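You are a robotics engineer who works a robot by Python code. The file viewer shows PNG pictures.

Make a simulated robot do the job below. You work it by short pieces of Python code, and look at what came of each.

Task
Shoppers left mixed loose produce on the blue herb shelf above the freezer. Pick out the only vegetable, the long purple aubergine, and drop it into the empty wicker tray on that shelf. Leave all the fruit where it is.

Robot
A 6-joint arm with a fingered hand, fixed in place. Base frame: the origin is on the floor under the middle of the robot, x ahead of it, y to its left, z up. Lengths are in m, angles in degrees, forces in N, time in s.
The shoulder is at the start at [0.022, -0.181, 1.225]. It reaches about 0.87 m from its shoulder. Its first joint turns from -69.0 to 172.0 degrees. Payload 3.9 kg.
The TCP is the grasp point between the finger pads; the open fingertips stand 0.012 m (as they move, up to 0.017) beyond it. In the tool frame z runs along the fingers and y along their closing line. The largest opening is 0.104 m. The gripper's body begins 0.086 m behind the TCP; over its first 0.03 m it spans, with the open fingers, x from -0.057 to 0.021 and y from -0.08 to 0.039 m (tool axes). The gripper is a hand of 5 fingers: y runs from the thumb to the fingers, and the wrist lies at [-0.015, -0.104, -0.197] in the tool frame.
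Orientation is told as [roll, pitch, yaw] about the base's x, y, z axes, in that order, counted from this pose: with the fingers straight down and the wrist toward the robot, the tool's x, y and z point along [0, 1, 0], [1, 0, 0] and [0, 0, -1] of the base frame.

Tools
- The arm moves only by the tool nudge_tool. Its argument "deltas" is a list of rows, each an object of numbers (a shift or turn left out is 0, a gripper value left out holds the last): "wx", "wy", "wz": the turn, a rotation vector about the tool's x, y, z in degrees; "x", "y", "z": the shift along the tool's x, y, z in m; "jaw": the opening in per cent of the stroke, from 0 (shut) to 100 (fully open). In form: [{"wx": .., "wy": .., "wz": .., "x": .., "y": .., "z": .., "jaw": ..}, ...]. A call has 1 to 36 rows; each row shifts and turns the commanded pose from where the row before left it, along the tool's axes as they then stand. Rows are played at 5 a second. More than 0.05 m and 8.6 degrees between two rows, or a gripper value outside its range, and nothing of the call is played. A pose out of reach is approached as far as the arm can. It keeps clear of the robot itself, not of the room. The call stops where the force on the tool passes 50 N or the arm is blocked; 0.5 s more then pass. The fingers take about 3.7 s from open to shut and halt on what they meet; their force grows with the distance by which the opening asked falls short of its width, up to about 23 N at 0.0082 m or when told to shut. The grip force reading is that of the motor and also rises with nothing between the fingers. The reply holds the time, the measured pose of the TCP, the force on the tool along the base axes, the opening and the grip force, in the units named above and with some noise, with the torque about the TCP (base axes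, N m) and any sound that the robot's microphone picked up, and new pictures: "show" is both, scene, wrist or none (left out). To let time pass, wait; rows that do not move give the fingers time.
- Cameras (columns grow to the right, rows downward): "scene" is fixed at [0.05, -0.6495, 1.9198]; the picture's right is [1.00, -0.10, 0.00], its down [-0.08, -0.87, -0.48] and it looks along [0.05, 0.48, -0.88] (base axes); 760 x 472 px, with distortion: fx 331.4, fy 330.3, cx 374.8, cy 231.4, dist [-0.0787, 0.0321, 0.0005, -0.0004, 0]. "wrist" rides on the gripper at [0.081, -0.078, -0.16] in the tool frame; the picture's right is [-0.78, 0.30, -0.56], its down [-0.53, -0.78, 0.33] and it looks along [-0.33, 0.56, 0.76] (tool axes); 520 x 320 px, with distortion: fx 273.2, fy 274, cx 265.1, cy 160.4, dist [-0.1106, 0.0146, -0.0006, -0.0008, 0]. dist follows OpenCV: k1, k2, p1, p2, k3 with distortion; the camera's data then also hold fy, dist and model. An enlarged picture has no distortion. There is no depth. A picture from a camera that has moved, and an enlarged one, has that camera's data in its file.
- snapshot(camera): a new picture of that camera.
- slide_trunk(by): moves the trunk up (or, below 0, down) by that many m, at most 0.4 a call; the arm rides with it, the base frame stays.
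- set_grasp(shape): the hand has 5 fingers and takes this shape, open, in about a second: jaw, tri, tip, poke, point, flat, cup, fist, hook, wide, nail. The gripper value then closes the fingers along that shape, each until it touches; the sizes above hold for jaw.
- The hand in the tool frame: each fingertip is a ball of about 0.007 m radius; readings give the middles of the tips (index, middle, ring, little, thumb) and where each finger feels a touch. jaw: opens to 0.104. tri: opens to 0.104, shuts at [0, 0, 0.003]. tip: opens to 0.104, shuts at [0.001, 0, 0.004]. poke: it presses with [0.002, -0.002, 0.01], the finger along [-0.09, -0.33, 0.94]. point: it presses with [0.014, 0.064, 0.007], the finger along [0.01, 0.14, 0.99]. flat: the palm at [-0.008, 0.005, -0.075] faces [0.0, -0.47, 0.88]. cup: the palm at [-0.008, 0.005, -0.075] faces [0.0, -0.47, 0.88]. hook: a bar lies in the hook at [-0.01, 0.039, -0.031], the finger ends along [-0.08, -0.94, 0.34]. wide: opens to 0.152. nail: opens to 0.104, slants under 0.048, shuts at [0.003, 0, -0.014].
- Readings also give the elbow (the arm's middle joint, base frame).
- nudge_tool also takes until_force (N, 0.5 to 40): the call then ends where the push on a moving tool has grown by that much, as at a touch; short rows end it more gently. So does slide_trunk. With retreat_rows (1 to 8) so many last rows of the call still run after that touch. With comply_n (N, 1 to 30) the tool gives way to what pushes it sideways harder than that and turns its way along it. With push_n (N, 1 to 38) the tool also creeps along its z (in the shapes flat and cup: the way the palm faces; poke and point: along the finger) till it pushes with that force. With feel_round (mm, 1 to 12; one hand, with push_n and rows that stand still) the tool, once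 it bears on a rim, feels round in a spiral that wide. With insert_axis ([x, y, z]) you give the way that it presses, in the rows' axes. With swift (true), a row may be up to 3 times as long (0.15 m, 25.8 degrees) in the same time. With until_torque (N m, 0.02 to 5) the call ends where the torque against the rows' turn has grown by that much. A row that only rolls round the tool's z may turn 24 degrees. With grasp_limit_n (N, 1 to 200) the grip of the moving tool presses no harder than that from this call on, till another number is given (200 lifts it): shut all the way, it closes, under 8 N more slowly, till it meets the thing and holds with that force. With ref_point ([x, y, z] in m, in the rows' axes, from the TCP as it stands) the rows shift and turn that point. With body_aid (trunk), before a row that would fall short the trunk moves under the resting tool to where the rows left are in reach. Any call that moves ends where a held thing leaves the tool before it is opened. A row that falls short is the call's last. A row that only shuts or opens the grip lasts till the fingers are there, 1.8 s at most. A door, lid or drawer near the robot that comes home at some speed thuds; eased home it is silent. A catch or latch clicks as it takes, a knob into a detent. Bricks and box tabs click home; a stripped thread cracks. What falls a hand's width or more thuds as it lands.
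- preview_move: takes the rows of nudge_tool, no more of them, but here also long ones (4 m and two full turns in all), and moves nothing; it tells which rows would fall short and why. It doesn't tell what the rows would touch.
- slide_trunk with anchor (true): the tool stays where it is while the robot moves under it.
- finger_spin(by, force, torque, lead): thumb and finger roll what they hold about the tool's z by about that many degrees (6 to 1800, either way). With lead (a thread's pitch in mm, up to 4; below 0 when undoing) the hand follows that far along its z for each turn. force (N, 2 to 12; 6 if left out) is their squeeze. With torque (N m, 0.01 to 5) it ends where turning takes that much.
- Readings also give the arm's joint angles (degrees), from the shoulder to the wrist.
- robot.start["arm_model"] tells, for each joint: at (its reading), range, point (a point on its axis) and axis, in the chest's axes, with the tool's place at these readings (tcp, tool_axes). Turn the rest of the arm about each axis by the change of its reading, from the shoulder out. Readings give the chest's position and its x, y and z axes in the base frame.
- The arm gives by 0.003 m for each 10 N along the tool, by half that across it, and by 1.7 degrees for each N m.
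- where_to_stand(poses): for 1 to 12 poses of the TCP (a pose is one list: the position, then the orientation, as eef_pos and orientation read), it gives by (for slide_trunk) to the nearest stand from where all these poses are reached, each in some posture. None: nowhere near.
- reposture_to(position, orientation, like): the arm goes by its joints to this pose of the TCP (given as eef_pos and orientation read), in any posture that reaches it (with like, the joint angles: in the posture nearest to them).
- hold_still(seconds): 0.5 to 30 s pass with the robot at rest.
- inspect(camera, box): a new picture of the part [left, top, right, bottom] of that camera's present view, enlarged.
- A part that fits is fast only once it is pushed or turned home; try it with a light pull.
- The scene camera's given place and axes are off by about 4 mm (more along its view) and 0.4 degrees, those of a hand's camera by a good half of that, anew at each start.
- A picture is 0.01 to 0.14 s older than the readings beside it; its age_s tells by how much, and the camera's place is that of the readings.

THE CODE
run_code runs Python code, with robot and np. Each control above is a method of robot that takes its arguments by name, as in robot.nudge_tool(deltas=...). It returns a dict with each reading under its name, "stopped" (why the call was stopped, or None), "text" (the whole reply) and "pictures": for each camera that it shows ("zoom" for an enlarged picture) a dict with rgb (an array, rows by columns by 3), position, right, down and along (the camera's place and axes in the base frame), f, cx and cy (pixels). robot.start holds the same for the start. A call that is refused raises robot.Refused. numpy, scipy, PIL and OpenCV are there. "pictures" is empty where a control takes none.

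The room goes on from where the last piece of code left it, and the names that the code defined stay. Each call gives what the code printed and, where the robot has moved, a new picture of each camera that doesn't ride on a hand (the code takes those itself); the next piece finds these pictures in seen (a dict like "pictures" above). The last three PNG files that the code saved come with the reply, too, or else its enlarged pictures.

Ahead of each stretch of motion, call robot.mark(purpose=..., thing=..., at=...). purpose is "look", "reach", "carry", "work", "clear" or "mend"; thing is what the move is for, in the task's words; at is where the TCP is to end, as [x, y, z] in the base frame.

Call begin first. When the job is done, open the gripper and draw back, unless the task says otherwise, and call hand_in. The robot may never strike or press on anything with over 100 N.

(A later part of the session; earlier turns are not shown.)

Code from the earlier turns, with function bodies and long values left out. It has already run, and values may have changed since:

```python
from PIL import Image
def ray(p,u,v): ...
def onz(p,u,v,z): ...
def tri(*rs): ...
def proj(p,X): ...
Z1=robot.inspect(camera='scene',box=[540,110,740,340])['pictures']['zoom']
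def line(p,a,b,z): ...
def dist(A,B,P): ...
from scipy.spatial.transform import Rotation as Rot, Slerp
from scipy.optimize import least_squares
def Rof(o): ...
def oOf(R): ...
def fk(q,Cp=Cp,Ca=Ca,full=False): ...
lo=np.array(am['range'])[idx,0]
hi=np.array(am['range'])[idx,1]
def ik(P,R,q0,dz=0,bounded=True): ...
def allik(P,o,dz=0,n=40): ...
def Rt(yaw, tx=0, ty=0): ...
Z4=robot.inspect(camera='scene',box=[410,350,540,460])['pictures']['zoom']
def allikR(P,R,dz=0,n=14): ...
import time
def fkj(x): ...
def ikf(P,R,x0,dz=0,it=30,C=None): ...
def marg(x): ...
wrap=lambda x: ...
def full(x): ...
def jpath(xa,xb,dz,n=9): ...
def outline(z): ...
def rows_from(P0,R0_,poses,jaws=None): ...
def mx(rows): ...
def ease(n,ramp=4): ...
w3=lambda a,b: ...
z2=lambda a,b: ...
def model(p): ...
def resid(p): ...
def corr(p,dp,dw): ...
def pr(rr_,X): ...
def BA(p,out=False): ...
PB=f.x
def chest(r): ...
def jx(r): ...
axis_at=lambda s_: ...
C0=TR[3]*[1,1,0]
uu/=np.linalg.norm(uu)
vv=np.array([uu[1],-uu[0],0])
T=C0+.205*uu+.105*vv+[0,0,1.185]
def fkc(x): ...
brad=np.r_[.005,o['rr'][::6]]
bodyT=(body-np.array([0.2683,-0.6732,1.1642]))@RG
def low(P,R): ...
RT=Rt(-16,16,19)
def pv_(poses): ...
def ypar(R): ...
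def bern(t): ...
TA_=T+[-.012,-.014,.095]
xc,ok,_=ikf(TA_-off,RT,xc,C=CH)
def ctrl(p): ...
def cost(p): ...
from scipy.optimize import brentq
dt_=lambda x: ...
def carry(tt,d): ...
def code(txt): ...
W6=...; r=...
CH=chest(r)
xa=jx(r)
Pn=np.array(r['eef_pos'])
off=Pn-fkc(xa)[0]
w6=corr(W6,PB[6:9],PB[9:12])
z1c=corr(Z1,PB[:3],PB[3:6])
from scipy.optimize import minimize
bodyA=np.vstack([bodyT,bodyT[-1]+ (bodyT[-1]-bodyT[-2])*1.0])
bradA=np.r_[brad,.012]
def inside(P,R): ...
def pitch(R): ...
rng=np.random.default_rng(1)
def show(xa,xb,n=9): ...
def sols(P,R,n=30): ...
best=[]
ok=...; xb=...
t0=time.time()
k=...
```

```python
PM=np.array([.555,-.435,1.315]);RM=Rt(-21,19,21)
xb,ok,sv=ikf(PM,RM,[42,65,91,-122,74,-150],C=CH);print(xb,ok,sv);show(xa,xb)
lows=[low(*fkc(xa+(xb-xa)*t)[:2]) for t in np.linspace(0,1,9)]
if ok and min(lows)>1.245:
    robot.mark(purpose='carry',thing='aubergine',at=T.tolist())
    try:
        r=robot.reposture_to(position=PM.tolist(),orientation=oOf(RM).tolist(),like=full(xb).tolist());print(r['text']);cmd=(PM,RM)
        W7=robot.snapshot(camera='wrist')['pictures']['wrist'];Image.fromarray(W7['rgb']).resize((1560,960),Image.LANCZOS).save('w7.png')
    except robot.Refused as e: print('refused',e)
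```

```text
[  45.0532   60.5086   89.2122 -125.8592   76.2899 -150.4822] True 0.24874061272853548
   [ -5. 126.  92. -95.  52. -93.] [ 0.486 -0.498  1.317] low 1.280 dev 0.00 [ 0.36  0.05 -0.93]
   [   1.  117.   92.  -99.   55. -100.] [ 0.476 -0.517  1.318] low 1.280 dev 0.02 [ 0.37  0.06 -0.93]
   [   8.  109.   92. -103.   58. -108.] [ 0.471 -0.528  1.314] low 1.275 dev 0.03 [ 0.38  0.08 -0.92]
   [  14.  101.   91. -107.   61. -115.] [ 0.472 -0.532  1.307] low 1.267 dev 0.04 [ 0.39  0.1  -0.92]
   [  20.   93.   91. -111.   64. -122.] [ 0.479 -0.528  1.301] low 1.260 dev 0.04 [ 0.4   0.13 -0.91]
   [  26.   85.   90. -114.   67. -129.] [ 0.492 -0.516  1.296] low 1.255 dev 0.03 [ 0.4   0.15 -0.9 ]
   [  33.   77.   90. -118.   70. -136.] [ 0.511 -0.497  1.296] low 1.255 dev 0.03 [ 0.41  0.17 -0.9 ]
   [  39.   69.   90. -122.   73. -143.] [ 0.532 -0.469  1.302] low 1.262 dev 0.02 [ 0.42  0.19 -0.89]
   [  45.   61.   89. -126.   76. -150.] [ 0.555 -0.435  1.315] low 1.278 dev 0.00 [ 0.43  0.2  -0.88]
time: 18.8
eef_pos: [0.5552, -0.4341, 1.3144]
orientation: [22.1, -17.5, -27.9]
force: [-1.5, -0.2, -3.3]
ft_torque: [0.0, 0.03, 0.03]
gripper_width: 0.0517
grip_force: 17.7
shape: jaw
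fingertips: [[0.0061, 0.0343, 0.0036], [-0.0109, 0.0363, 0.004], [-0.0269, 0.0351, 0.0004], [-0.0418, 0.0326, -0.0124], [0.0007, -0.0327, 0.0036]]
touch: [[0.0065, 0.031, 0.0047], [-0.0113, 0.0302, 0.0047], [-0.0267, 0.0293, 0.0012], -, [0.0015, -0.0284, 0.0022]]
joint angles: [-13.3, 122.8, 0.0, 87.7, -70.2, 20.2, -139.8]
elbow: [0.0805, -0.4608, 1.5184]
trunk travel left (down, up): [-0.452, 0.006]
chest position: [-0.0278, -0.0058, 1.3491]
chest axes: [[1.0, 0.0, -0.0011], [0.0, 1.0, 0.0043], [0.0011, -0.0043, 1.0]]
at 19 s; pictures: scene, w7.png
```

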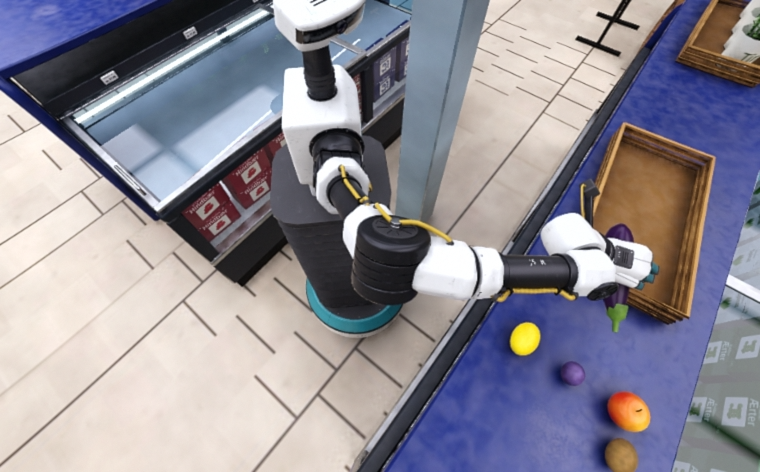

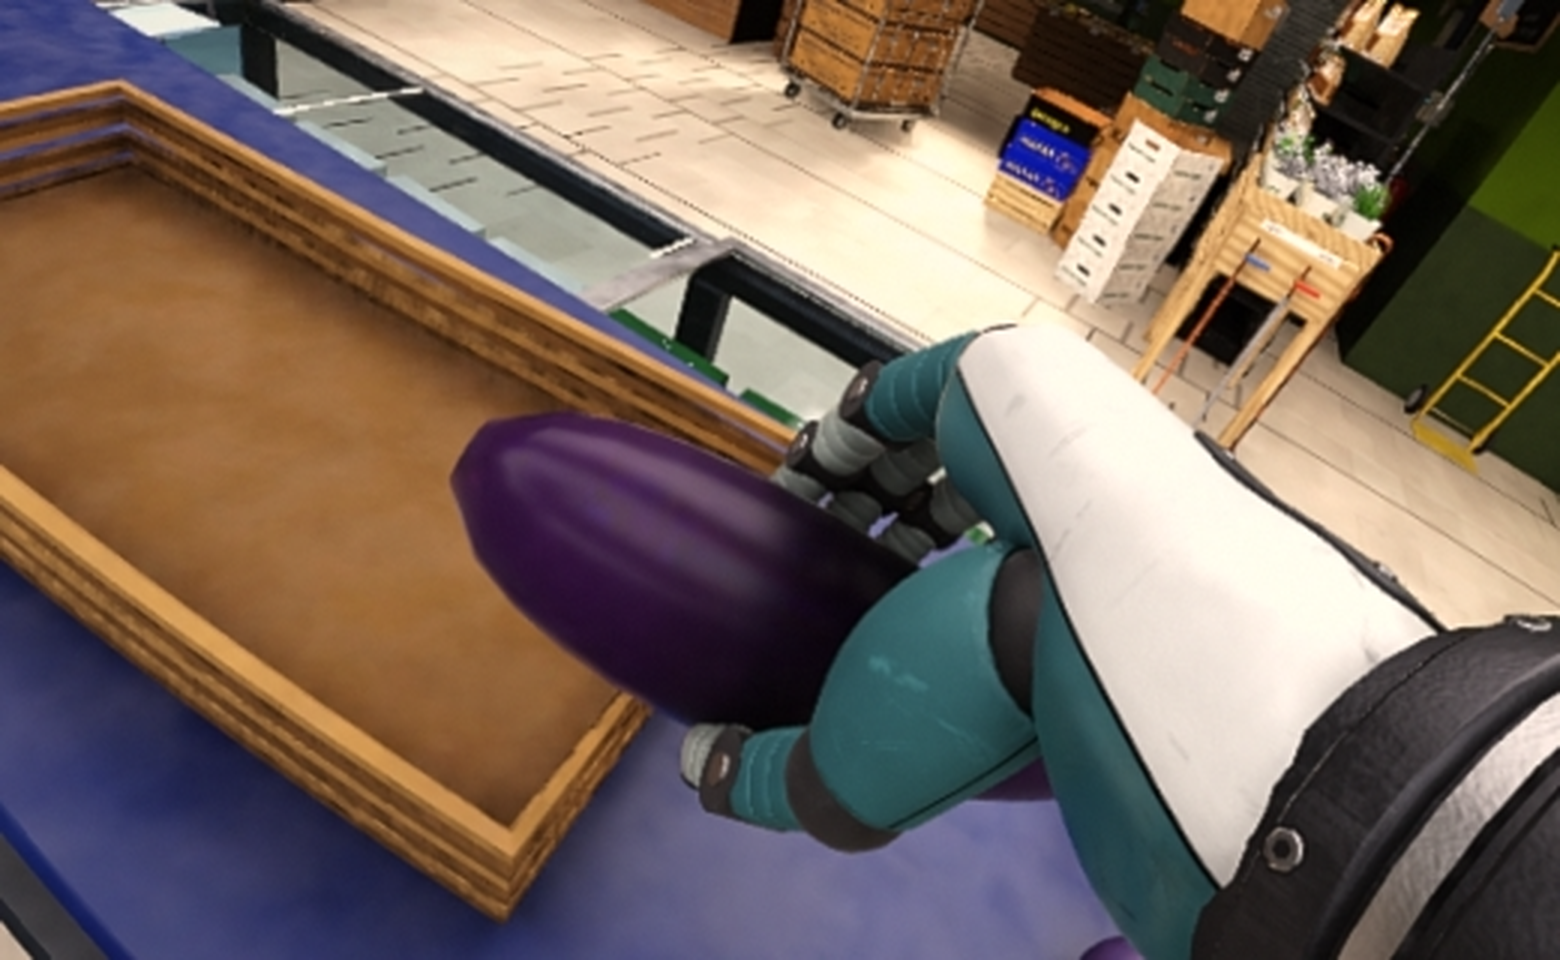

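```python
CH=chest(r);xa=jx(r);Pn=np.array(r['eef_pos']);Rn=Rof(r['orientation']);off=Pn-fkc(xa)[0];print(off)
best=[]
for X,Y in ((.58,-.38),(.58,-.34),(.60,-.40),(.62,-.40),(.62,-.37),(.62,-.34),(.65,-.40),(.65,-.37),(.68,-.40),(.68,-.36),(.71,-.34)):
  for Z in (1.30,1.32,1.345):
   for yaw in (-30,-24,-18,-12):
    for tx,ty in ((8,20),(8,26),(14,20),(14,26),(20,20),(20,26)):
        Rq=Rt(yaw,tx,ty)
        xb,ok,sv=ikf([X,Y,Z],Rq,[58,45,80,-150,88,-145],C=CH)
        if ok and dt_(xb)>.2 and marg(xb)>8 and xb[4]<95:
            F=[fkc(xa+(xb-xa)*t) for t in np.linspace(0,1,9)]
            zs=min(low(f_[0],f_[1]) for f_ in F);PP=np.array([f_[0] for f_ in F]+[TA_])
            Lp=np.linalg.norm(np.diff(PP,axis=0),axis=1).sum()
            if zs>1.23: best.append((round(float(Lp),3),round(float(zs),3),round(float(PP[:-1,2].min()),3),X,Y,Z,yaw,tx,ty,xb.round(0)))
best.sort(key=lambda b:b[0]);print(len(best));t0=time.time();k=0
for i,b in enumerate(best):
    ss_=sols(b[3:6],Rt(*b[6:9]),70);upx=[x for x in ss_ if x[1]>95]
    if not upx or i%15==0:
        print(b,'| others:',[x.round(0).astype(int).tolist() for x in ss_ if np.abs(x-b[9]).max()>3]);k+=1
    if k>25 or time.time()-t0>40:break
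```

```text
[-0.0018 -0.0033 -0.0033]
204
(0.387, 1.23, 1.275, 0.58, -0.38, 1.3, -18, 20, 26, array([  44.,   54.,   92., -129.,   74., -147.])) | others: [[-21, 129, 90, -65, 9, -135], [42, 38, 109, 34, -87, 43], [-19, 123, 108, 33, -17, 122]]
(0.413, 1.234, 1.274, 0.6, -0.4, 1.32, -30, 20, 26, array([  51.,   48.,   91., -145.,   82., -140.])) | others: [[-23, 140, 86, -85, 14, -99], [50, 29, 102, 16, -92, 43], [-22, 131, 106, 36, -25, 133]]
(0.423, 1.242, 1.276, 0.6, -0.4, 1.32, -24, 20, 20, array([  53.,   47.,   89., -143.,   83., -150.])) | others: [[-23, 138, 84, -70, 13, -124], [52, 29, 100, 19, -93, 34], [-22, 132, 105, 42, -21, 121]]
(0.431, 1.233, 1.274, 0.58, -0.34, 1.345, -24, 20, 26, array([  53.,   45.,   98., -143.,   89., -140.])) | others: [[-17, 143, 93, -81, 13, -103], [53, 23, 109, 16, -101, 40], [-16, 134, 114, 38, -24, 132]]
(0.437, 1.241, 1.274, 0.58, -0.38, 1.345, -30, 20, 20, array([  55.,   45.,   97., -150.,   93., -143.])) | others: [[-18, 144, 90, -84, 20, -101], [55, 23, 105, 8, -101, 35], [-16, 136, 112, 47, -30, 123]]
(0.443, 1.231, 1.275, 0.58, -0.38, 1.32, -30, 8, 26, array([  56.,   46.,   87., -139.,   93., -144.])) | others: [[-21, 135, 85, -50, 21, -138], [55, 29, 101, 25, -104, 43], [-19, 137, 107, 75, -18, 102]]
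(0.448, 1.241, 1.286, 0.62, -0.34, 1.345, -12, 20, 26, array([  58.,   41.,   83., -135.,   82., -157.])) | others: [[-26, 136, 91, -2, 4, 167], [57, 26, 98, 29, -93, 32], [-25, 137, 97, 25, -2, 140]]
(0.456, 1.23, 1.276, 0.65, -0.37, 1.32, -18, 20, 26, array([  58.,   39.,   77., -141.,   77., -157.])) | others: [[57, 24, 90, 23, -86, 31]]
(0.465, 1.234, 1.279, 0.65, -0.4, 1.32, -24, 20, 26, array([  58.,   41.,   77., -145.,   76., -153.])) | others: [[-33, 139, 78, -31, 6, -157], [57, 26, 88, 19, -85, 34], [-32, 138, 90, 28, -8, 144]]
(0.474, 1.24, 1.287, 0.58, -0.38, 1.32, -12, 8, 26, array([  58.,   47.,   75., -125.,   90., -164.])) | others: [[-25, 129, 82, -14, 25, 171], [56, 36, 95, 46, -100, 32]]
(0.477, 1.246, 1.291, 0.62, -0.37, 1.345, -18, 14, 26, array([  62.,   41.,   77., -138.,   87., -158.])) | others: [[61, 27, 91, 28, -97, 32]]
(0.477, 1.238, 1.284, 0.65, -0.4, 1.32, -18, 20, 26, array([  58.,   42.,   73., -138.,   74., -160.])) | others: [[57, 28, 87, 27, -84, 30]]
(0.483, 1.241, 1.277, 0.62, -0.37, 1.345, -24, 14, 20, array([  63.,   38.,   81., -149.,   92., -156.])) | others: [[-27, 143, 79, -39, 18, -149], [63, 21, 91, 14, -100, 29], [-24, 146, 100, 76, -13, 101]]
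(0.492, 1.239, 1.287, 0.6, -0.4, 1.32, -18, 8, 26, array([  61.,   45.,   72., -131.,   88., -162.])) | others: [[59, 34, 89, 38, -98, 31]]
(0.494, 1.254, 1.301, 0.62, -0.4, 1.345, -18, 14, 26, array([  63.,   44.,   72., -135.,   85., -161.])) | others: [[62, 31, 88, 32, -94, 30]]
(0.496, 1.252, 1.298, 0.6, -0.4, 1.345, -24, 8, 26, array([  64.,   44.,   74., -138.,   92., -156.])) | others: [[-25, 134, 77, -25, 25, -167], [63, 31, 89, 30, -102, 34], [-24, 149, 89, 149, -16, 35]]
(0.508, 1.233, 1.281, 0.62, -0.34, 1.345, -18, 8, 26, array([  66.,   37.,   74., -140.,   93., -158.])) | others: [[65, 23, 88, 27, -103, 31]]
(0.513, 1.254, 1.301, 0.6, -0.4, 1.345, -18, 8, 26, array([  65.,   44.,   70., -133.,   91., -163.])) | others: [[64, 33, 87, 37, -101, 30]]
(0.513, 1.236, 1.275, 0.62, -0.4, 1.32, -24, 8, 20, array([  64.,   40.,   72., -145.,   91., -161.])) | others: [[-31, 139, 74, -25, 24, -167], [63, 26, 84, 21, -100, 27]]
(0.517, 1.238, 1.284, 0.68, -0.36, 1.345, -18, 20, 26, array([  65.,   34.,   69., -147.,   77., -160.])) | others: [[65, 20, 80, 18, -85, 28]]
(0.519, 1.243, 1.29, 0.62, -0.37, 1.345, -18, 8, 26, array([  67.,   39.,   70., -138.,   91., -162.])) | others: [[65, 27, 85, 30, -101, 30]]
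(0.546, 1.247, 1.285, 0.68, -0.4, 1.345, -24, 20, 20, array([  67.,   35.,   68., -155.,   78., -161.])) | others: [[-37, 145, 68, -23, 12, -163], [67, 20, 76, 10, -84, 25], [-35, 148, 85, 60, -7, 117]]
(0.575, 1.242, 1.291, 0.65, -0.4, 1.345, -24, 8, 26, array([  71.,   38.,   61., -145.,   87., -162.])) | others: [[70, 25, 74, 23, -95, 28]]
(0.583, 1.24, 1.29, 0.68, -0.4, 1.345, -24, 14, 26, array([  71.,   35.,   60., -149.,   79., -162.])) | others: [[70, 22, 71, 18, -86, 28]]
at 19 s; pictures: none, as the robot has not moved
```

```python
PM=np.array([.63,-.37,1.342]);RM=Rt(-17,15,26)
xb,ok,sv=ikf(PM,RM,[62,41,77,-138,87,-158],C=CH);print(xb,ok,sv)
ss_=sols(PM,RM,150);worst=9
for x in ss_:
    print(x.round(0),marg(x));show(xa,x)
    worst=min(worst,min(low(*fkc(xa+(x-xa)*t)[:2]) for t in np.linspace(0,1,17)))
print(worst)
if ok and worst>1.235 and not any(x[1]>95 and marg(x)>-1 for x in ss_):
    robot.mark(purpose='carry',thing='aubergine',at=T.tolist())
    try:
        r=robot.reposture_to(position=PM.tolist(),orientation=oOf(RM).tolist(),like=full(xb).tolist());print(r['text']);cmd=(PM,RM)
        W8=robot.snapshot(camera='wrist')['pictures']['wrist'];Image.fromarray(W8['rgb']).resize((1560,960),Image.LANCZOS).save('w8.png')
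    except robot.Refused as e: print('refused',e)
```

```text
[  62.4129   40.3057   74.7541 -138.1748   84.5597 -159.3485] True 0.3448761516997515
[  62.   40.   75. -138.   85. -159.] 12.6514437477976
   [ -13.  123.   88.  -70.   20. -140.] [ 0.557 -0.431  1.318] low 1.281 dev 0.00 [ 0.42  0.2  -0.88]
   [  -4.  112.   86.  -79.   28. -142.] [ 0.535 -0.478  1.328] low 1.291 dev 0.05 [ 0.45  0.18 -0.87]
   [   6.  102.   84.  -87.   36. -145.] [ 0.521 -0.511  1.324] low 1.286 dev 0.09 [ 0.47  0.17 -0.86]
   [  15.   92.   83.  -96.   44. -147.] [ 0.517 -0.529  1.312] low 1.272 dev 0.11 [ 0.48  0.17 -0.86]
   [  25.   82.   81. -104.   52. -150.] [ 0.526 -0.53   1.299] low 1.256 dev 0.11 [ 0.48  0.2  -0.85]
   [  34.   71.   80. -113.   60. -152.] [ 0.547 -0.514  1.29 ] low 1.244 dev 0.09 [ 0.47  0.23 -0.85]
   [  43.   61.   78. -121.   68. -154.] [ 0.575 -0.48   1.292] low 1.245 dev 0.06 [ 0.45  0.27 -0.85]
   [  53.   51.   76. -130.   77. -157.] [ 0.605 -0.432  1.309] low 1.261 dev 0.04 [ 0.41  0.31 -0.86]
   [  62.   40.   75. -138.   85. -159.] [ 0.63  -0.37   1.342] low 1.295 dev 0.00 [ 0.37  0.33 -0.87]
[ 61.  26.  89.  28. -94.  31.] 20.771298975358405
   [ -13.  123.   88.  -70.   20. -140.] [ 0.557 -0.431  1.318] low 1.281 dev 0.00 [ 0.42  0.2  -0.88]
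   [  -4.  111.   88.  -58.    6. -119.] [ 0.574 -0.435  1.438] low 1.309 dev 0.12 [ 0.77  0.56 -0.3 ]
   [  5.  99.  88. -46.  -8. -97.] [ 0.546 -0.502  1.548] low 1.409 dev 0.24 [0.77 0.43 0.46]
   [ 15.  87.  88. -33. -23. -76.] [ 0.493 -0.604  1.589] low 1.538 dev 0.33 [ 0.47 -0.11  0.87]
   [ 24.  75.  89. -21. -37. -55.] [ 0.457 -0.692  1.544] low 1.489 dev 0.36 [ 0.15 -0.72  0.68]
   [ 33.  63.  89.  -9. -51. -33.] [ 0.47  -0.719  1.448] low 1.372 dev 0.33 [ 0.07 -1.    0.06]
   [ 43.  51.  89.   3. -66. -12.] [ 0.527 -0.662  1.358] low 1.294 dev 0.24 [ 0.22 -0.79 -0.57]
   [ 52.  38.  89.  16. -80.   9.] [ 0.594 -0.535  1.32 ] low 1.286 dev 0.11 [ 0.39 -0.25 -0.89]
   [ 61.  26.  89.  28. -94.  31.] [ 0.63  -0.37   1.342] low 1.295 dev 0.00 [ 0.37  0.33 -0.87]
1.242608734587464
refused it found no way there; nothing moved
at 19 s; pictures: scene
```

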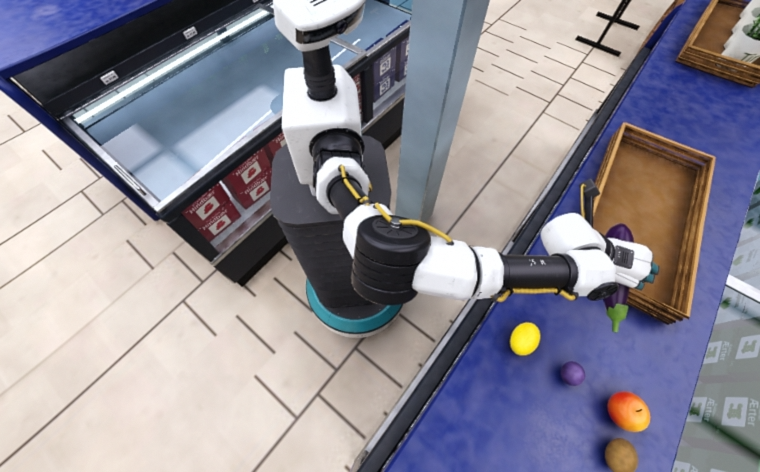

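```python
def try_list(cands,tmax=50):
    global r,cmd
    t0=time.time()
    for b in cands:
        if time.time()-t0>tmax: print('time');break
        P_=np.array(b[3:6]);R_=Rt(*b[6:9]);ss_=sols(P_,R_,90)
        if any(x[1]>95 and marg(x)>-2.5 for x in ss_): continue
        if min([low(*fkc(xa+(x-xa)*t)[:2]) for x in ss_+[b[9]] for t in np.linspace(0,1,13)])<1.235: continue
        try:
            r=robot.reposture_to(position=P_.tolist(),orientation=oOf(R_).tolist(),like=[float(v) for v in full(b[9])]);cmd=(P_,R_);print('accepted',b);print(r['text']);return True
        except robot.Refused as e: print(b,e)
    return False
robot.mark(purpose='carry',thing='aubergine',at=T.tolist())
done=try_list([b for b in best if b[1]>1.235])
```

```text
(0.477, 1.246, 1.291, 0.62, -0.37, 1.345, -18, 14, 26, array([  62.,   41.,   77., -138.,   87., -158.])) it found no way there; nothing moved
(0.477, 1.238, 1.284, 0.65, -0.4, 1.32, -18, 20, 26, array([  58.,   42.,   73., -138.,   74., -160.])) it found no way there; nothing moved
(0.492, 1.239, 1.287, 0.6, -0.4, 1.32, -18, 8, 26, array([  61.,   45.,   72., -131.,   88., -162.])) it found no way there; nothing moved
(0.494, 1.254, 1.301, 0.62, -0.4, 1.345, -18, 14, 26, array([  63.,   44.,   72., -135.,   85., -161.])) it found no way there; nothing moved
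(0.513, 1.254, 1.301, 0.6, -0.4, 1.345, -18, 8, 26, array([  65.,   44.,   70., -133.,   91., -163.])) it found no way there; nothing moved
(0.519, 1.243, 1.29, 0.62, -0.37, 1.345, -18, 8, 26, array([  67.,   39.,   70., -138.,   91., -162.])) it found no way there; nothing moved
(0.575, 1.242, 1.291, 0.65, -0.4, 1.345, -24, 8, 26, array([  71.,   38.,   61., -145.,   87., -162.])) it found no way there; nothing moved
(0.583, 1.24, 1.29, 0.68, -0.4, 1.345, -24, 14, 26, array([  71.,   35.,   60., -149.,   79., -162.])) it found no way there; nothing moved
at 19 s; pictures: scene
```

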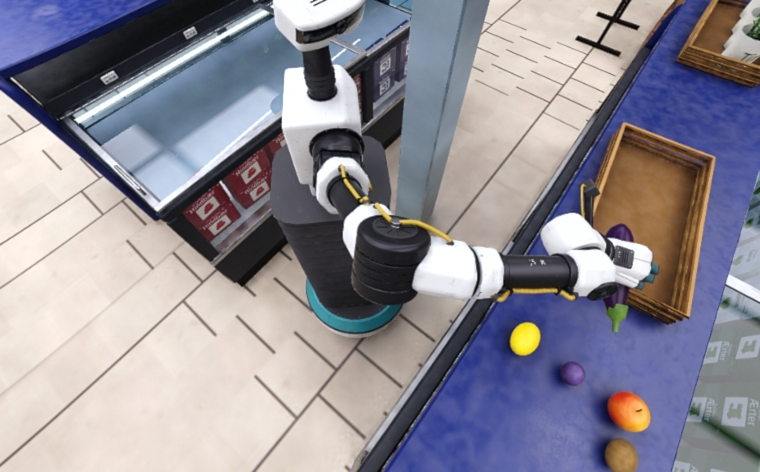

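```python
def foldinfo(x):
    J=fkj(x)[2];U_,S_,V_=np.linalg.svd(J);n_=V_[-1];d0=np.linalg.det(J)
    g=np.array([(dt_(x+np.eye(6)[i]*.1)-d0)/.1 for i in range(6)])
    if g@n_<0:n_=-n_
    return d0,n_,g,U_[:,-1]
xc,ok,_=ikf(TA_-off,RT,xc,C=CH);print(xc,ok)
def dpose(xA,xB):
    A,RA,_=fkc(xA);B,RB,_=fkc(xB);return np.r_[(B-A)*10,Rot.from_matrix(RB@RA.T).as_rotvec()*2.2]
def cost2(p,frac):
    x1,x2=p[:6],p[6:];d0,n_,g,_=foldinfo((x1+x2)/2);dq=x2-x1
    fr=g@(dq-n_*(n_@dq))/(g@dq)
    lws=np.array([low(*fkc(x)[:2]) for x in (x1,x2)]);pt=np.array([pitch(fkc(x)[1]) for x in (x1,x2)])
    return np.r_[dpose(xa,x1),dpose(x1,x2)*1.5,dpose(x2,xc)*.6,(dt_(x1)+.10)*100,(dt_(x2)-.13)*100,(fr-frac)*30,np.minimum(lws-1.252,0)*200,np.maximum(pt-24,0)*.3,
        np.minimum(np.minimum(p-np.r_[lo,lo],np.r_[hi,hi]-p)-12,0)*.3,np.minimum(p[[4,10]]-32,0)*.3]
for frac in (.45,.65):
    f=least_squares(cost2,np.r_[10,97,84,-91,40,-146,20,86,82,-100,48,-148.],args=(frac,));print(frac,f.cost)
    for x in f.x.reshape(2,6):
        P,R,ps=fkc(x);print('  ',x.round(1),P,ypar(R).round(0),round(dt_(x),3),round(low(P,R),3),round(pitch(R)))
X1,X2=f.x.reshape(2,6);print(foldinfo((X1+X2)/2))
```

```text
[  70.5315   21.2168   52.7402 -160.1452   69.9039 -168.2723] True
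0.45 1.478611761680836
   [   6.   100.4   93.9  -85.    31.9 -143.9] [ 0.5215 -0.4244  1.3202] [-14.  23.  26.] -0.1 1.274 17
   [  19.    78.    89.5  -89.6   39.1 -160. ] [ 0.5424 -0.4196  1.3053] [-4. 30. 31.] 0.13 1.252 21
0.65 1.7907249530142486
   [  11.2   99.3   94.7  -87.8   39.3 -140.3] [ 0.5099 -0.4265  1.3337] [-17.  21.  27.] -0.1 1.287 18
   [  19.3   77.8   88.5  -87.2   38.9 -160.2] [ 0.5431 -0.4218  1.3116] [-4. 31. 33.] 0.129 1.252 24
(np.float64(0.009975801198233521), array([ 0.5089, -0.4752, -0.0129, -0.489 ,  0.5241,  0.0353]), array([ 0.    , -0.0107, -0.0002, -0.002 ,  0.0002,  0.    ]), array([-0.8661, -0.122 , -0.2311,  0.072 , -0.4175, -0.0452]))
at 19 s; pictures: none, as the robot has not moved
```

```python
def jposes(xs_,ref):
    P_,R_,_=fkc(ref);return (P_,R_),[fkc(x)[:2] for x in xs_]
st,ps_=jposes([xa+(X1-xa)*t for t in ease(6,2)],xa)
rows=rows_from(*st,ps_);pv=robot.preview_move(deltas=rows)['text'];print(mx(rows),pv,min(low(*p_) for p_ in ps_))
if pv.startswith('every'):
    robot.mark(purpose='mend',thing='aubergine',at=T.tolist())
    r=robot.nudge_tool(deltas=rows);print(r['text'])
    CH=chest(r);xa=jx(r);print(xa,dt_(xa))
def crossing(xa,X2,d,n=8,tail=True):
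    tf=brentq(lambda t:dt_(xa+(X2-xa)*t),-.5,1);_,_,_,u_=foldinfo(xa+(X2-xa)*tf)
    nr=CH[1]@u_[:3];nr/=np.linalg.norm(nr);nr*=-np.sign(nr[0])
    tt=np.linspace(0,1,n+1)[1:];st,ps_=jposes([xa+(X2-xa)*t for t in tt],xa)
    ps_=[(P+nr*d*min(1,t/max(tf*.8,1e-3)),R) for t,(P,R) in zip(tt,ps_)]
    if tail:
        P2,R2=ps_[-1];P3=TA_-off;sl=Slerp([0,1],Rot.from_matrix([R2,RT]))
        ps_+=[(P2+(P3-P2)*t,sl(t).as_matrix()) for t in ease(12,3)]
    return rows_from(*st,ps_),ps_,tf
for d in np.arange(-.003,.0051,.0005):
    print(round(d,4),[code(robot.preview_move(deltas=crossing(xa,X2,d,n)[0])['text']) for n in (3,4,6,8,16)])
```

```text
(np.float64(0.014023457196366777), np.float64(1.5943154771177304)) every row is in reach
fingertips at the last pose, as now bent (base frame): [[0.541, -0.439, 1.341], [0.537, -0.454, 1.334], [0.53, -0.469, 1.33], [0.518, -0.484, 1.332], [0.482, -0.415, 1.318]] 1.2820567862090895
time: 21.0
eef_pos: [0.5091, -0.4305, 1.3297]
orientation: [28.4, -18.3, -26.7]
force: [-1.0, -0.2, -2.9]
ft_torque: [0.08, 0.03, 0.0]
gripper_width: 0.0517
grip_force: 18.0
shape: jaw
fingertips: [[0.0061, 0.0343, 0.0036], [-0.0109, 0.0363, 0.004], [-0.0269, 0.0351, 0.0004], [-0.0418, 0.0326, -0.0124], [0.0007, -0.0327, 0.0036]]
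touch: [[0.0059, 0.0312, 0.0047], [-0.0113, 0.0308, 0.0055], [-0.0269, 0.0298, 0.0011], -, [0.0009, -0.0282, 0.0019]]
joint angles: [10.5, 100.0, 0.0, 94.7, -87.7, 38.7, -140.0]
elbow: [0.0266, -0.5073, 1.4099]
joints allow a turn about the tool's z of: [320.0, 0.0]
trunk travel left (down, up): [-0.452, 0.006]
chest position: [-0.0283, -0.0059, 1.3491]
chest axes: [[1.0, 0.0, -0.0007], [0.0, 1.0, 0.0043], [0.0007, -0.0043, 1.0]]
[  10.5  100.    94.7  -87.7   38.7 -140. ] -0.10507858894301746
-0.003 ['sh4,', 'sh6,', 'sh7,', 'sh9,', 'sh17']
-0.0025 ['sh4,', 'sh5,', 'sh7,', 'sh9,', 'sh17']
-0.002 ['sh4,', 'sh5,', 'sh7,', 'sh9,', 'sh17']
-0.0015 ['sh4,', 'sh5,', 'sh7,', 'OK', 'OK']
-0.001 ['OK', 'OK', 'OK', 'OK', 'OK']
-0.0005 ['OK', 'OK', 'OK', 'OK', 'OK']
0.0 ['OK', 'OK', 'OK', 'OK', 'OK']
0.0005 ['OK', 'OK', 'OK', 'OK', 'OK']
0.001 ['OK', 'OK', 'OK', 'OK', 'OK']
0.0015 ['OK', 'sh2 ', 'sh3 ', 'sh3 ', 'OK']
0.002 ['OK', 'sh2 ', 'sh2 ', 'sh3 ', 'OK']
0.0025 ['sh1 ', 'OK', 'sh2 ', 'OK', 'OK']
0.003 ['sh1 ', 'OK', 'sh2 ', 'sh3 ', 'OK']
0.0035 ['sh1 ', 'sh2 ', 'sh2 ', 'sh4 ', 'OK']
0.004 ['sh1 ', 'sh2 ', 'sh2 ', 'OK', 'OK']
0.0045 ['sh1 ', 'sh2 ', 'sh2 ', 'OK', 'OK']
0.005 ['sh1 ', 'sh2 ', 'OK', 'OK', 'sh4 ']
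at 21 s; pictures: scene
```

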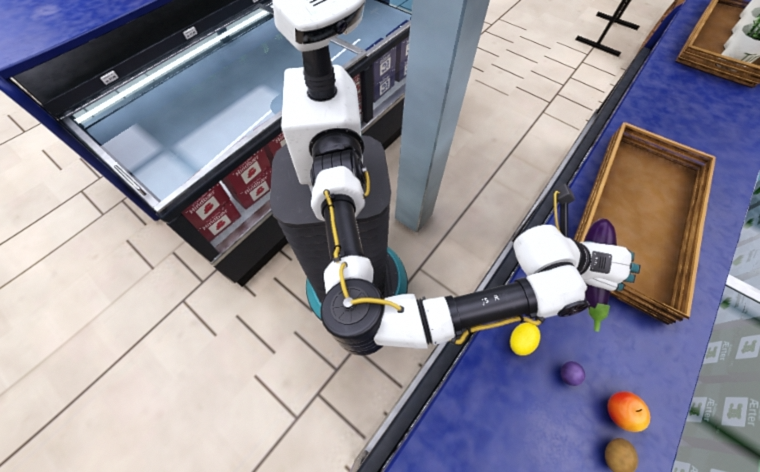

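```python
rows,ps_,tf=crossing(xa,X2,.001,6);print(tf,mx(rows),min(low(*p_) for p_ in ps_))
robot.mark(purpose='carry',thing='aubergine',at=T.tolist())
r=robot.nudge_tool(deltas=rows[:5]);print(r['text'])
CH=chest(r);xa=jx(r);print(xa,dt_(xa))
```

```text
0.47336672978667765 (np.float64(0.024166636642680026), np.float64(2.3017049255961637)) 1.2495686922319802
time: 22.1
eef_pos: [0.5182, -0.4336, 1.3254]
orientation: [31.5, -20.4, -25.3]
force: [-0.2, 0.2, -3.1]
ft_torque: [0.04, 0.03, -0.01]
gripper_width: 0.0517
grip_force: 18.4
shape: jaw
fingertips: [[0.0061, 0.0343, 0.0036], [-0.0109, 0.0363, 0.004], [-0.0269, 0.0351, 0.0004], [-0.0418, 0.0326, -0.0124], [0.0007, -0.0327, 0.0036]]
touch: [[0.006, 0.0308, 0.0049], [-0.0111, 0.0317, 0.0059], [-0.0267, 0.0306, 0.0005], -, [0.0016, -0.0277, 0.002]]
joint angles: [11.4, 94.8, 0.0, 92.6, -85.5, 36.5, -146.6]
elbow: [0.0344, -0.5116, 1.3821]
out of reach, approached as far as the arm can: row 3 (row 3: the arm can't take that pose from this posture; short by 0.005 m and 2.0 degrees)
joints allow a turn about the tool's z of: [180.0, 0.0]
trunk travel left (down, up): [-0.452, 0.006]
chest position: [-0.0295, -0.0065, 1.348]
chest axes: [[1.0, 0.0, -0.0007], [0.0, 1.0, 0.0044], [0.0007, -0.0044, 1.0]]
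[  11.4   94.8   92.6  -85.5   36.5 -146.6] -0.05697652307996803
at 22 s; pictures: scene
```

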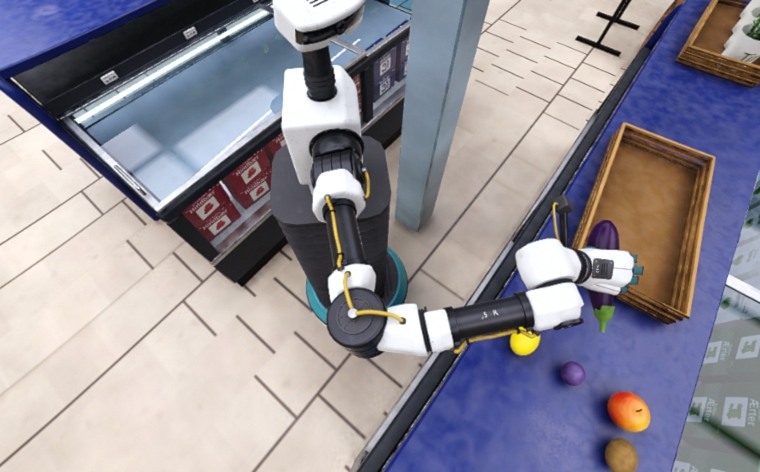

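```python
import re
Pn=np.array(r['eef_pos']);Rn=Rof(r['orientation']);off=Pn-fkc(xa)[0]
print(robot.preview_move(deltas=[{'x':0}])['text']);print((Pn+np.array(r['fingertips'])@Rn.T).round(4).tolist())
def design(frac,dend):
    def c3(x2):
        d0,n_,g,_=foldinfo((xa+x2)/2);dq=x2-xa;fr=g@(dq-n_*(n_@dq))/(g@dq);P,R,_=fkc(x2)
        return np.r_[dpose(xa,x2)*1.5,dpose(x2,xc)*.6,(dt_(x2)-dend)*100,(fr-frac)*30,min(low(P,R)-1.25,0)*200,np.minimum(np.minimum(x2-lo,hi-x2)-10,0)*.3,min(x2[4]-24,0)*.3]
    return least_squares(c3,xa+[2,-12,0,0,-4,-5]).x
DES={}
for frac in (.8,1.0,1.15):
    x2=design(frac,.07);DES[frac]=x2;P,R,_=fkc(x2);print(frac,(x2-xa).round(1),P,ypar(R).round(0),round(low(P,R),3),round(pitch(R)),np.degrees(np.linalg.norm(dpose(xa,x2)[3:])/2.2))
    for d in np.arange(-.003,.0031,.00075):
        print('  ',round(d,4),[code(robot.preview_move(deltas=crossing(xa,x2,d,n)[0])['text']) for n in (1,2,3,4,8)])
```

```text
every row is in reach
fingertips at the last pose, as now bent (base frame): [[0.551, -0.441, 1.337], [0.548, -0.455, 1.329], [0.543, -0.47, 1.324], [0.531, -0.486, 1.325], [0.492, -0.418, 1.312]]
[[0.5503, -0.4409, 1.3375], [0.5488, -0.456, 1.3295], [0.5428, -0.4704, 1.3241], [0.5314, -0.4864, 1.3262], [0.4924, -0.4187, 1.3115]]
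0.8 [  3.5 -12.8  -3.4   2.7  -1.2 -14.6] [ 0.5359 -0.4238  1.3079] [-4. 30. 32.] 1.25 23 8.47689847358818
   -0.003 ['sh2,', 'sh3,', 'sh4,', 'sh5,', 'sh9,']
   -0.0023 ['sh2,', 'sh3,', 'sh4,', 'sh5,', 'sh9,']
   -0.0015 ['sh2,', 'sh3,', 'sh4,', 'sh5,', 'sh9,']
   -0.0008 ['OK', 'OK', 'sh5,', 'OK', 'OK']
   -0.0 ['OK', 'OK', 'OK', 'OK', 'OK']
   0.0007 ['OK', 'OK', 'OK', 'OK', 'OK']
   0.0015 ['OK', 'OK', 'OK', 'OK', 'OK']
   0.0022 ['OK', 'sh1,', 'OK', 'sh2 ', 'OK']
   0.003 ['OK', 'sh1 ', 'OK', 'OK', 'sh3 ']
1.0 [  2.6 -13.9  -3.7   5.7  -5.6 -15.7] [ 0.5429 -0.4217  1.3153] [-2. 34. 36.] 1.25 27 12.168119403796595
   -0.003 ['sh1,', 'sh2,', 'sh3,', 'sh4,', 'sh8,']
   -0.0023 ['OK', 'sh2,', 'sh3,', 'sh4,', 'sh8,']
   -0.0015 ['OK', 'sh3,', 'sh3,', 'sh5,', 'sh9,']
   -0.0008 ['OK', 'OK', 'OK', 'sh5,', 'OK']
   -0.0 ['OK', 'OK', 'OK', 'OK', 'OK']
   0.0007 ['OK', 'OK', 'OK', 'OK', 'OK']
   0.0015 ['OK', 'OK', 'OK', 'OK', 'OK']
   0.0022 ['OK', 'sh1 ', 'OK', 'OK', 'OK']
   0.003 ['OK', 'sh1 ', 'sh1 ', 'OK', 'OK']
1.15 [  2.2 -14.7  -4.    9.   -8.3 -16. ] [ 0.5467 -0.4199  1.3241] [-1. 36. 40.] 1.25 31 15.902193840378704
   -0.003 ['OK', 'sh2,', 'sh3,', 'sh4,', 'sh8,']
   -0.0023 ['OK', 'sh2,', 'sh3,', 'sh4,', 'sh8,']
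   -0.0015 ['OK', 'OK', 'sh3,', 'sh4,', 'sh8,']
   -0.0008 ['OK', 'OK', 'OK', 'OK', 'OK']
   -0.0 ['OK', 'OK', 'OK', 'OK', 'OK']
   0.0007 ['OK', 'OK', 'OK', 'OK', 'OK']
   0.0015 ['sh1 ', 'OK', 'OK', 'OK', 'OK']
   0.0022 ['sh1 ', 'OK', 'sh1 ', 'OK', 'OK']
   0.003 ['sh1 ', 'sh1 ', 'OK', 'sh2 ', 'OK']
at 22 s; pictures: scene
```

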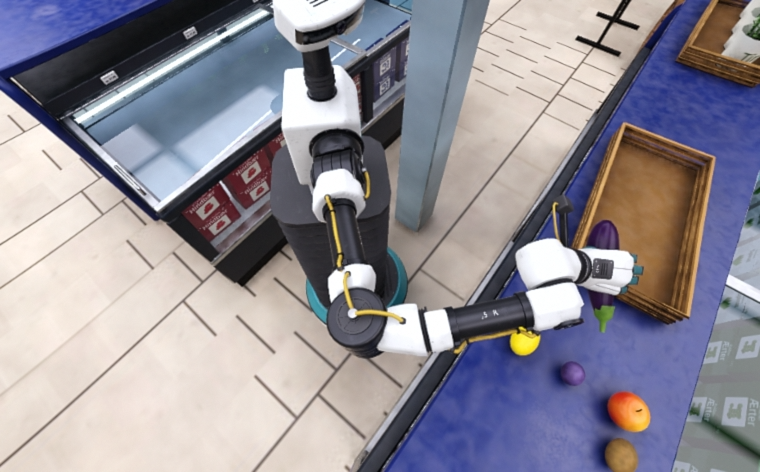

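```python
rows,ps_,tf=crossing(xa,DES[.8],.0006,1);print(mx(rows[:1]),code(robot.preview_move(deltas=rows)['text']))
robot.mark(purpose='carry',thing='aubergine',at=T.tolist())
r=robot.nudge_tool(deltas=rows[:1]);print(r['text'])
CH=chest(r);xa=jx(r);print(xa,dt_(xa))
```

```text
(np.float64(0.0268571805823525), np.float64(8.476898473588184)) OK
time: 23.7
eef_pos: [0.5352, -0.4266, 1.3039]
orientation: [36.6, -24.7, -21.3]
force: [0.2, 0.3, -3.1]
ft_torque: [0.05, 0.0, -0.01]
gripper_width: 0.0517
grip_force: 18.2
shape: jaw
fingertips: [[0.0061, 0.0343, 0.0036], [-0.0109, 0.0363, 0.004], [-0.0269, 0.0351, 0.0004], [-0.0418, 0.0326, -0.0124], [0.0007, -0.0327, 0.0036]]
touch: [[0.0069, 0.0304, 0.0048], [-0.0106, 0.0313, 0.0055], [-0.0271, 0.03, 0.0007], -, [0.0005, -0.0288, 0.0011]]
joint angles: [11.9, 84.3, 0.0, 89.5, -79.1, 32.5, -162.6]
elbow: [0.0472, -0.511, 1.3226]
joints allow a turn about the tool's z of: [80.0, 0.0]
trunk travel left (down, up): [-0.452, 0.006]
chest position: [-0.0292, -0.0067, 1.3482]
chest axes: [[1.0, 0.0, -0.0008], [0.0, 1.0, 0.0046], [0.0008, -0.0046, 1.0]]
[  11.9   84.3   89.5  -79.1   32.5 -162.6] 0.03699207068656578
at 24 s; pictures: scene
```

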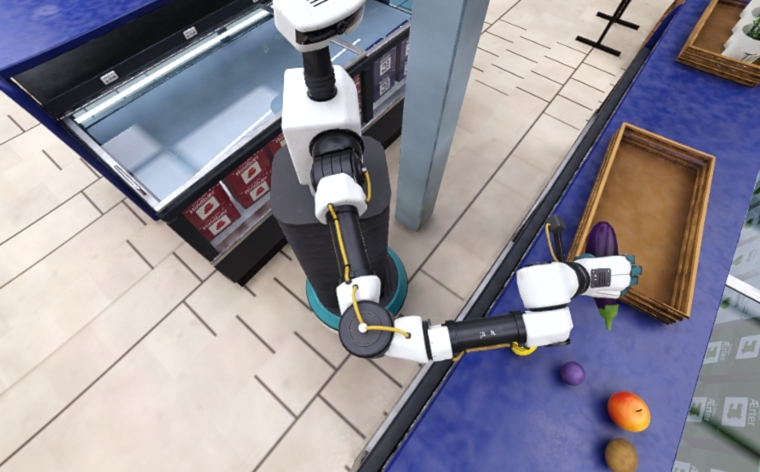

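```python
Pn=np.array(r['eef_pos']);Rn=Rof(r['orientation']);off=Pn-fkc(xa)[0]
RT=Rt(-16,16,18);T=C0+.205*uu+.105*vv+[0,0,1.185];TA_=T+[-.008,-.010,.075]
E0=onz(corr(Z4,PB[:3],PB[3:6]),*z2(400,450),1.135)
def clr(p):
    v=(p-E0)@vv;return np.hypot(min(v,0),p[2]-1.135)
sl=Slerp([0,1],Rot.from_matrix([Rn,RT]))
v_=np.array([.12,.3,.5,.7,.9,1,1,1,1,1,1,1,.8,.55,.3]);tt=np.cumsum(v_)/v_.sum()
path=[]
for t in tt:
    P=Pn+(TA_-Pn)*t;P[2]=Pn[2]+(TA_[2]-Pn[2])*t**3;path.append((P,sl(t).as_matrix()))
down=[(TA_+(T-[0,0,.01]-TA_)*t,RT) for t in ease(5,2)]
x=xa.copy()
for P,R in path+down:
    x,ok,sv=ikf(P-off,R,x,C=CH);_,_,ps=fkc(x)
    print(P.round(3),x.round(0),ok,round(low(P,R),3),'elbow',ps[2].round(2),'clear',[round(float(clr(ps[i])),3) for i in (2,3,4)])
rows=rows_from(Pn,Rn,path+down);print(mx(rows),robot.preview_move(deltas=rows)['text'])
```

```text
[ 0.537 -0.425  1.304] [  16.   81.   89.  -84.   37. -161.] True 1.246 elbow [ 0.05 -0.51  1.3 ] clear [0.24, 0.207, 0.264]
[ 0.543 -0.422  1.304] [  22.   75.   89.  -91.   43. -159.] True 1.246 elbow [ 0.07 -0.5   1.28] clear [0.22, 0.19, 0.266]
[ 0.553 -0.416  1.304] [  28.   70.   88.  -98.   49. -158.] True 1.248 elbow [ 0.09 -0.49  1.26] clear [0.198, 0.173, 0.269]
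[ 0.566 -0.408  1.304] [  34.   64.   87. -106.   55. -158.] True 1.249 elbow [ 0.12 -0.48  1.24] clear [0.178, 0.159, 0.273]
[ 0.583 -0.397  1.303] [  40.   58.   85. -113.   61. -158.] True 1.252 elbow [ 0.15 -0.46  1.23] clear [0.16, 0.147, 0.277]
[ 0.602 -0.385  1.303] [  45.   52.   83. -121.   66. -159.] True 1.253 elbow [ 0.18 -0.44  1.22] clear [0.147, 0.141, 0.282]
[ 0.622 -0.374  1.301] [  49.   46.   81. -127.   70. -160.] True 1.254 elbow [ 0.2  -0.42  1.22] clear [0.139, 0.138, 0.286]
[ 0.641 -0.362  1.299] [  53.   41.   79. -133.   72. -162.] True 1.253 elbow [ 0.23 -0.4   1.22] clear [0.135, 0.137, 0.288]
[ 0.66  -0.35   1.295] [  56.   37.   75. -139.   73. -163.] True 1.252 elbow [ 0.25 -0.38  1.22] clear [0.135, 0.138, 0.29]
[ 0.679 -0.339  1.291] [  59.   33.   72. -144.   74. -164.] True 1.25 elbow [ 0.26 -0.36  1.23] clear [0.137, 0.141, 0.29]
[ 0.698 -0.327  1.284] [  61.   29.   68. -149.   74. -166.] True 1.246 elbow [ 0.28 -0.35  1.24] clear [0.141, 0.144, 0.289]
[ 0.717 -0.315  1.277] [  64.   26.   63. -154.   72. -167.] True 1.241 elbow [ 0.29 -0.33  1.24] clear [0.148, 0.148, 0.286]
[ 0.732 -0.306  1.269] [  66.   23.   59. -158.   71. -168.] True 1.235 elbow [ 0.3  -0.31  1.25] clear [0.155, 0.151, 0.282]
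[ 0.743 -0.3    1.263] [  68.   21.   55. -160.   69. -168.] True 1.23 elbow [ 0.31 -0.3   1.26] clear [0.161, 0.154, 0.278]
[ 0.749 -0.296  1.26 ] [  69.   20.   53. -161.   68. -168.] True 1.227 elbow [ 0.31 -0.3   1.26] clear [0.164, 0.156, 0.276]
[ 0.75  -0.295  1.249] [  68.   20.   53. -161.   67. -168.] True 1.217 elbow [ 0.31 -0.3   1.26] clear [0.161, 0.149, 0.265]
[ 0.752 -0.292  1.228] [  65.   20.   53. -161.   65. -168.] True 1.195 elbow [ 0.31 -0.3   1.25] clear [0.155, 0.134, 0.244]
[ 0.754 -0.29   1.207] [  63.   20.   53. -161.   63. -168.] True 1.174 elbow [ 0.3  -0.3   1.24] clear [0.15, 0.121, 0.223]
[ 0.756 -0.287  1.186] [  62.   19.   52. -161.   60. -168.] True 1.153 elbow [ 0.3  -0.29  1.23] clear [0.147, 0.108, 0.202]
[ 0.757 -0.286  1.175] [  61.   19.   52. -161.   59. -169.] True 1.142 elbow [ 0.3  -0.29  1.22] clear [0.146, 0.102, 0.191]
(np.float64(0.023686197928627112), np.float64(1.8083115277660362)) every row is in reach
fingertips at the last pose, as now bent (base frame): [[0.792, -0.294, 1.184], [0.788, -0.31, 1.179], [0.782, -0.325, 1.177], [0.771, -0.34, 1.183], [0.729, -0.275, 1.165]]
at 24 s; pictures: scene
```

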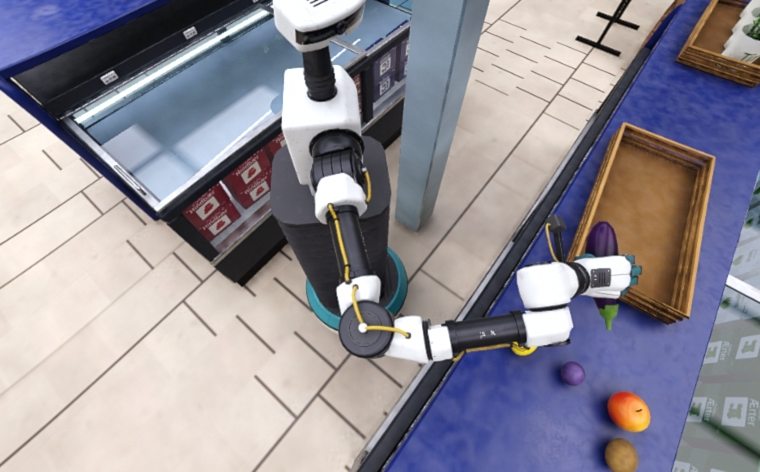

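```python
robot.mark(purpose='carry',thing='aubergine',at=T.tolist())
r=robot.nudge_tool(deltas=rows[:len(path)],show='wrist');print(r['text']);cmd=path[-1];print(cmd[0],oOf(cmd[1]))
W9=r['pictures']['wrist'];Image.fromarray(W9['rgb']).resize((1560,960),Image.LANCZOS).save('w9.png')
Z9=robot.inspect(camera='scene',box=[440,110,760,340])['pictures']['zoom'];Image.fromarray(Z9['rgb']).resize((1520,946),Image.LANCZOS).save('z9.png')
```

```text
time: 27.2
eef_pos: [0.7512, -0.3002, 1.2617]
orientation: [18.6, -15.4, -21.1]
force: [0.0, -0.6, -3.5]
ft_torque: [0.0, 0.03, -0.01]
gripper_width: 0.0512
grip_force: 18.1
shape: jaw
fingertips: [[0.0052, 0.0354, 0.0043], [-0.0114, 0.0349, 0.004], [-0.0269, 0.0351, 0.0004], [-0.0423, 0.0313, -0.0122], [0.0007, -0.0327, 0.0036]]
touch: [[0.0056, 0.0311, 0.0053], [-0.0114, 0.03, 0.0046], [-0.027, 0.0289, 0.0008], -, [0.0013, -0.0284, 0.0027]]
joint angles: [69.0, 20.8, 0.0, 52.6, -160.9, 68.0, -168.8]
elbow: [0.3093, -0.2997, 1.268]
joints allow a turn about the tool's z of: [0.0, 0.0]
trunk travel left (down, up): [-0.452, 0.006]
chest position: [-0.0256, -0.004, 1.3472]
chest axes: [[1.0, 0.0, -0.0029], [0.0, 1.0, 0.0031], [0.0029, -0.0031, 1.0]]
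[ 0.7487 -0.2961  1.26  ] [ 18.676  -15.1975 -21.0637]
at 27 s; pictures: scene, w9.png, z9.png
```

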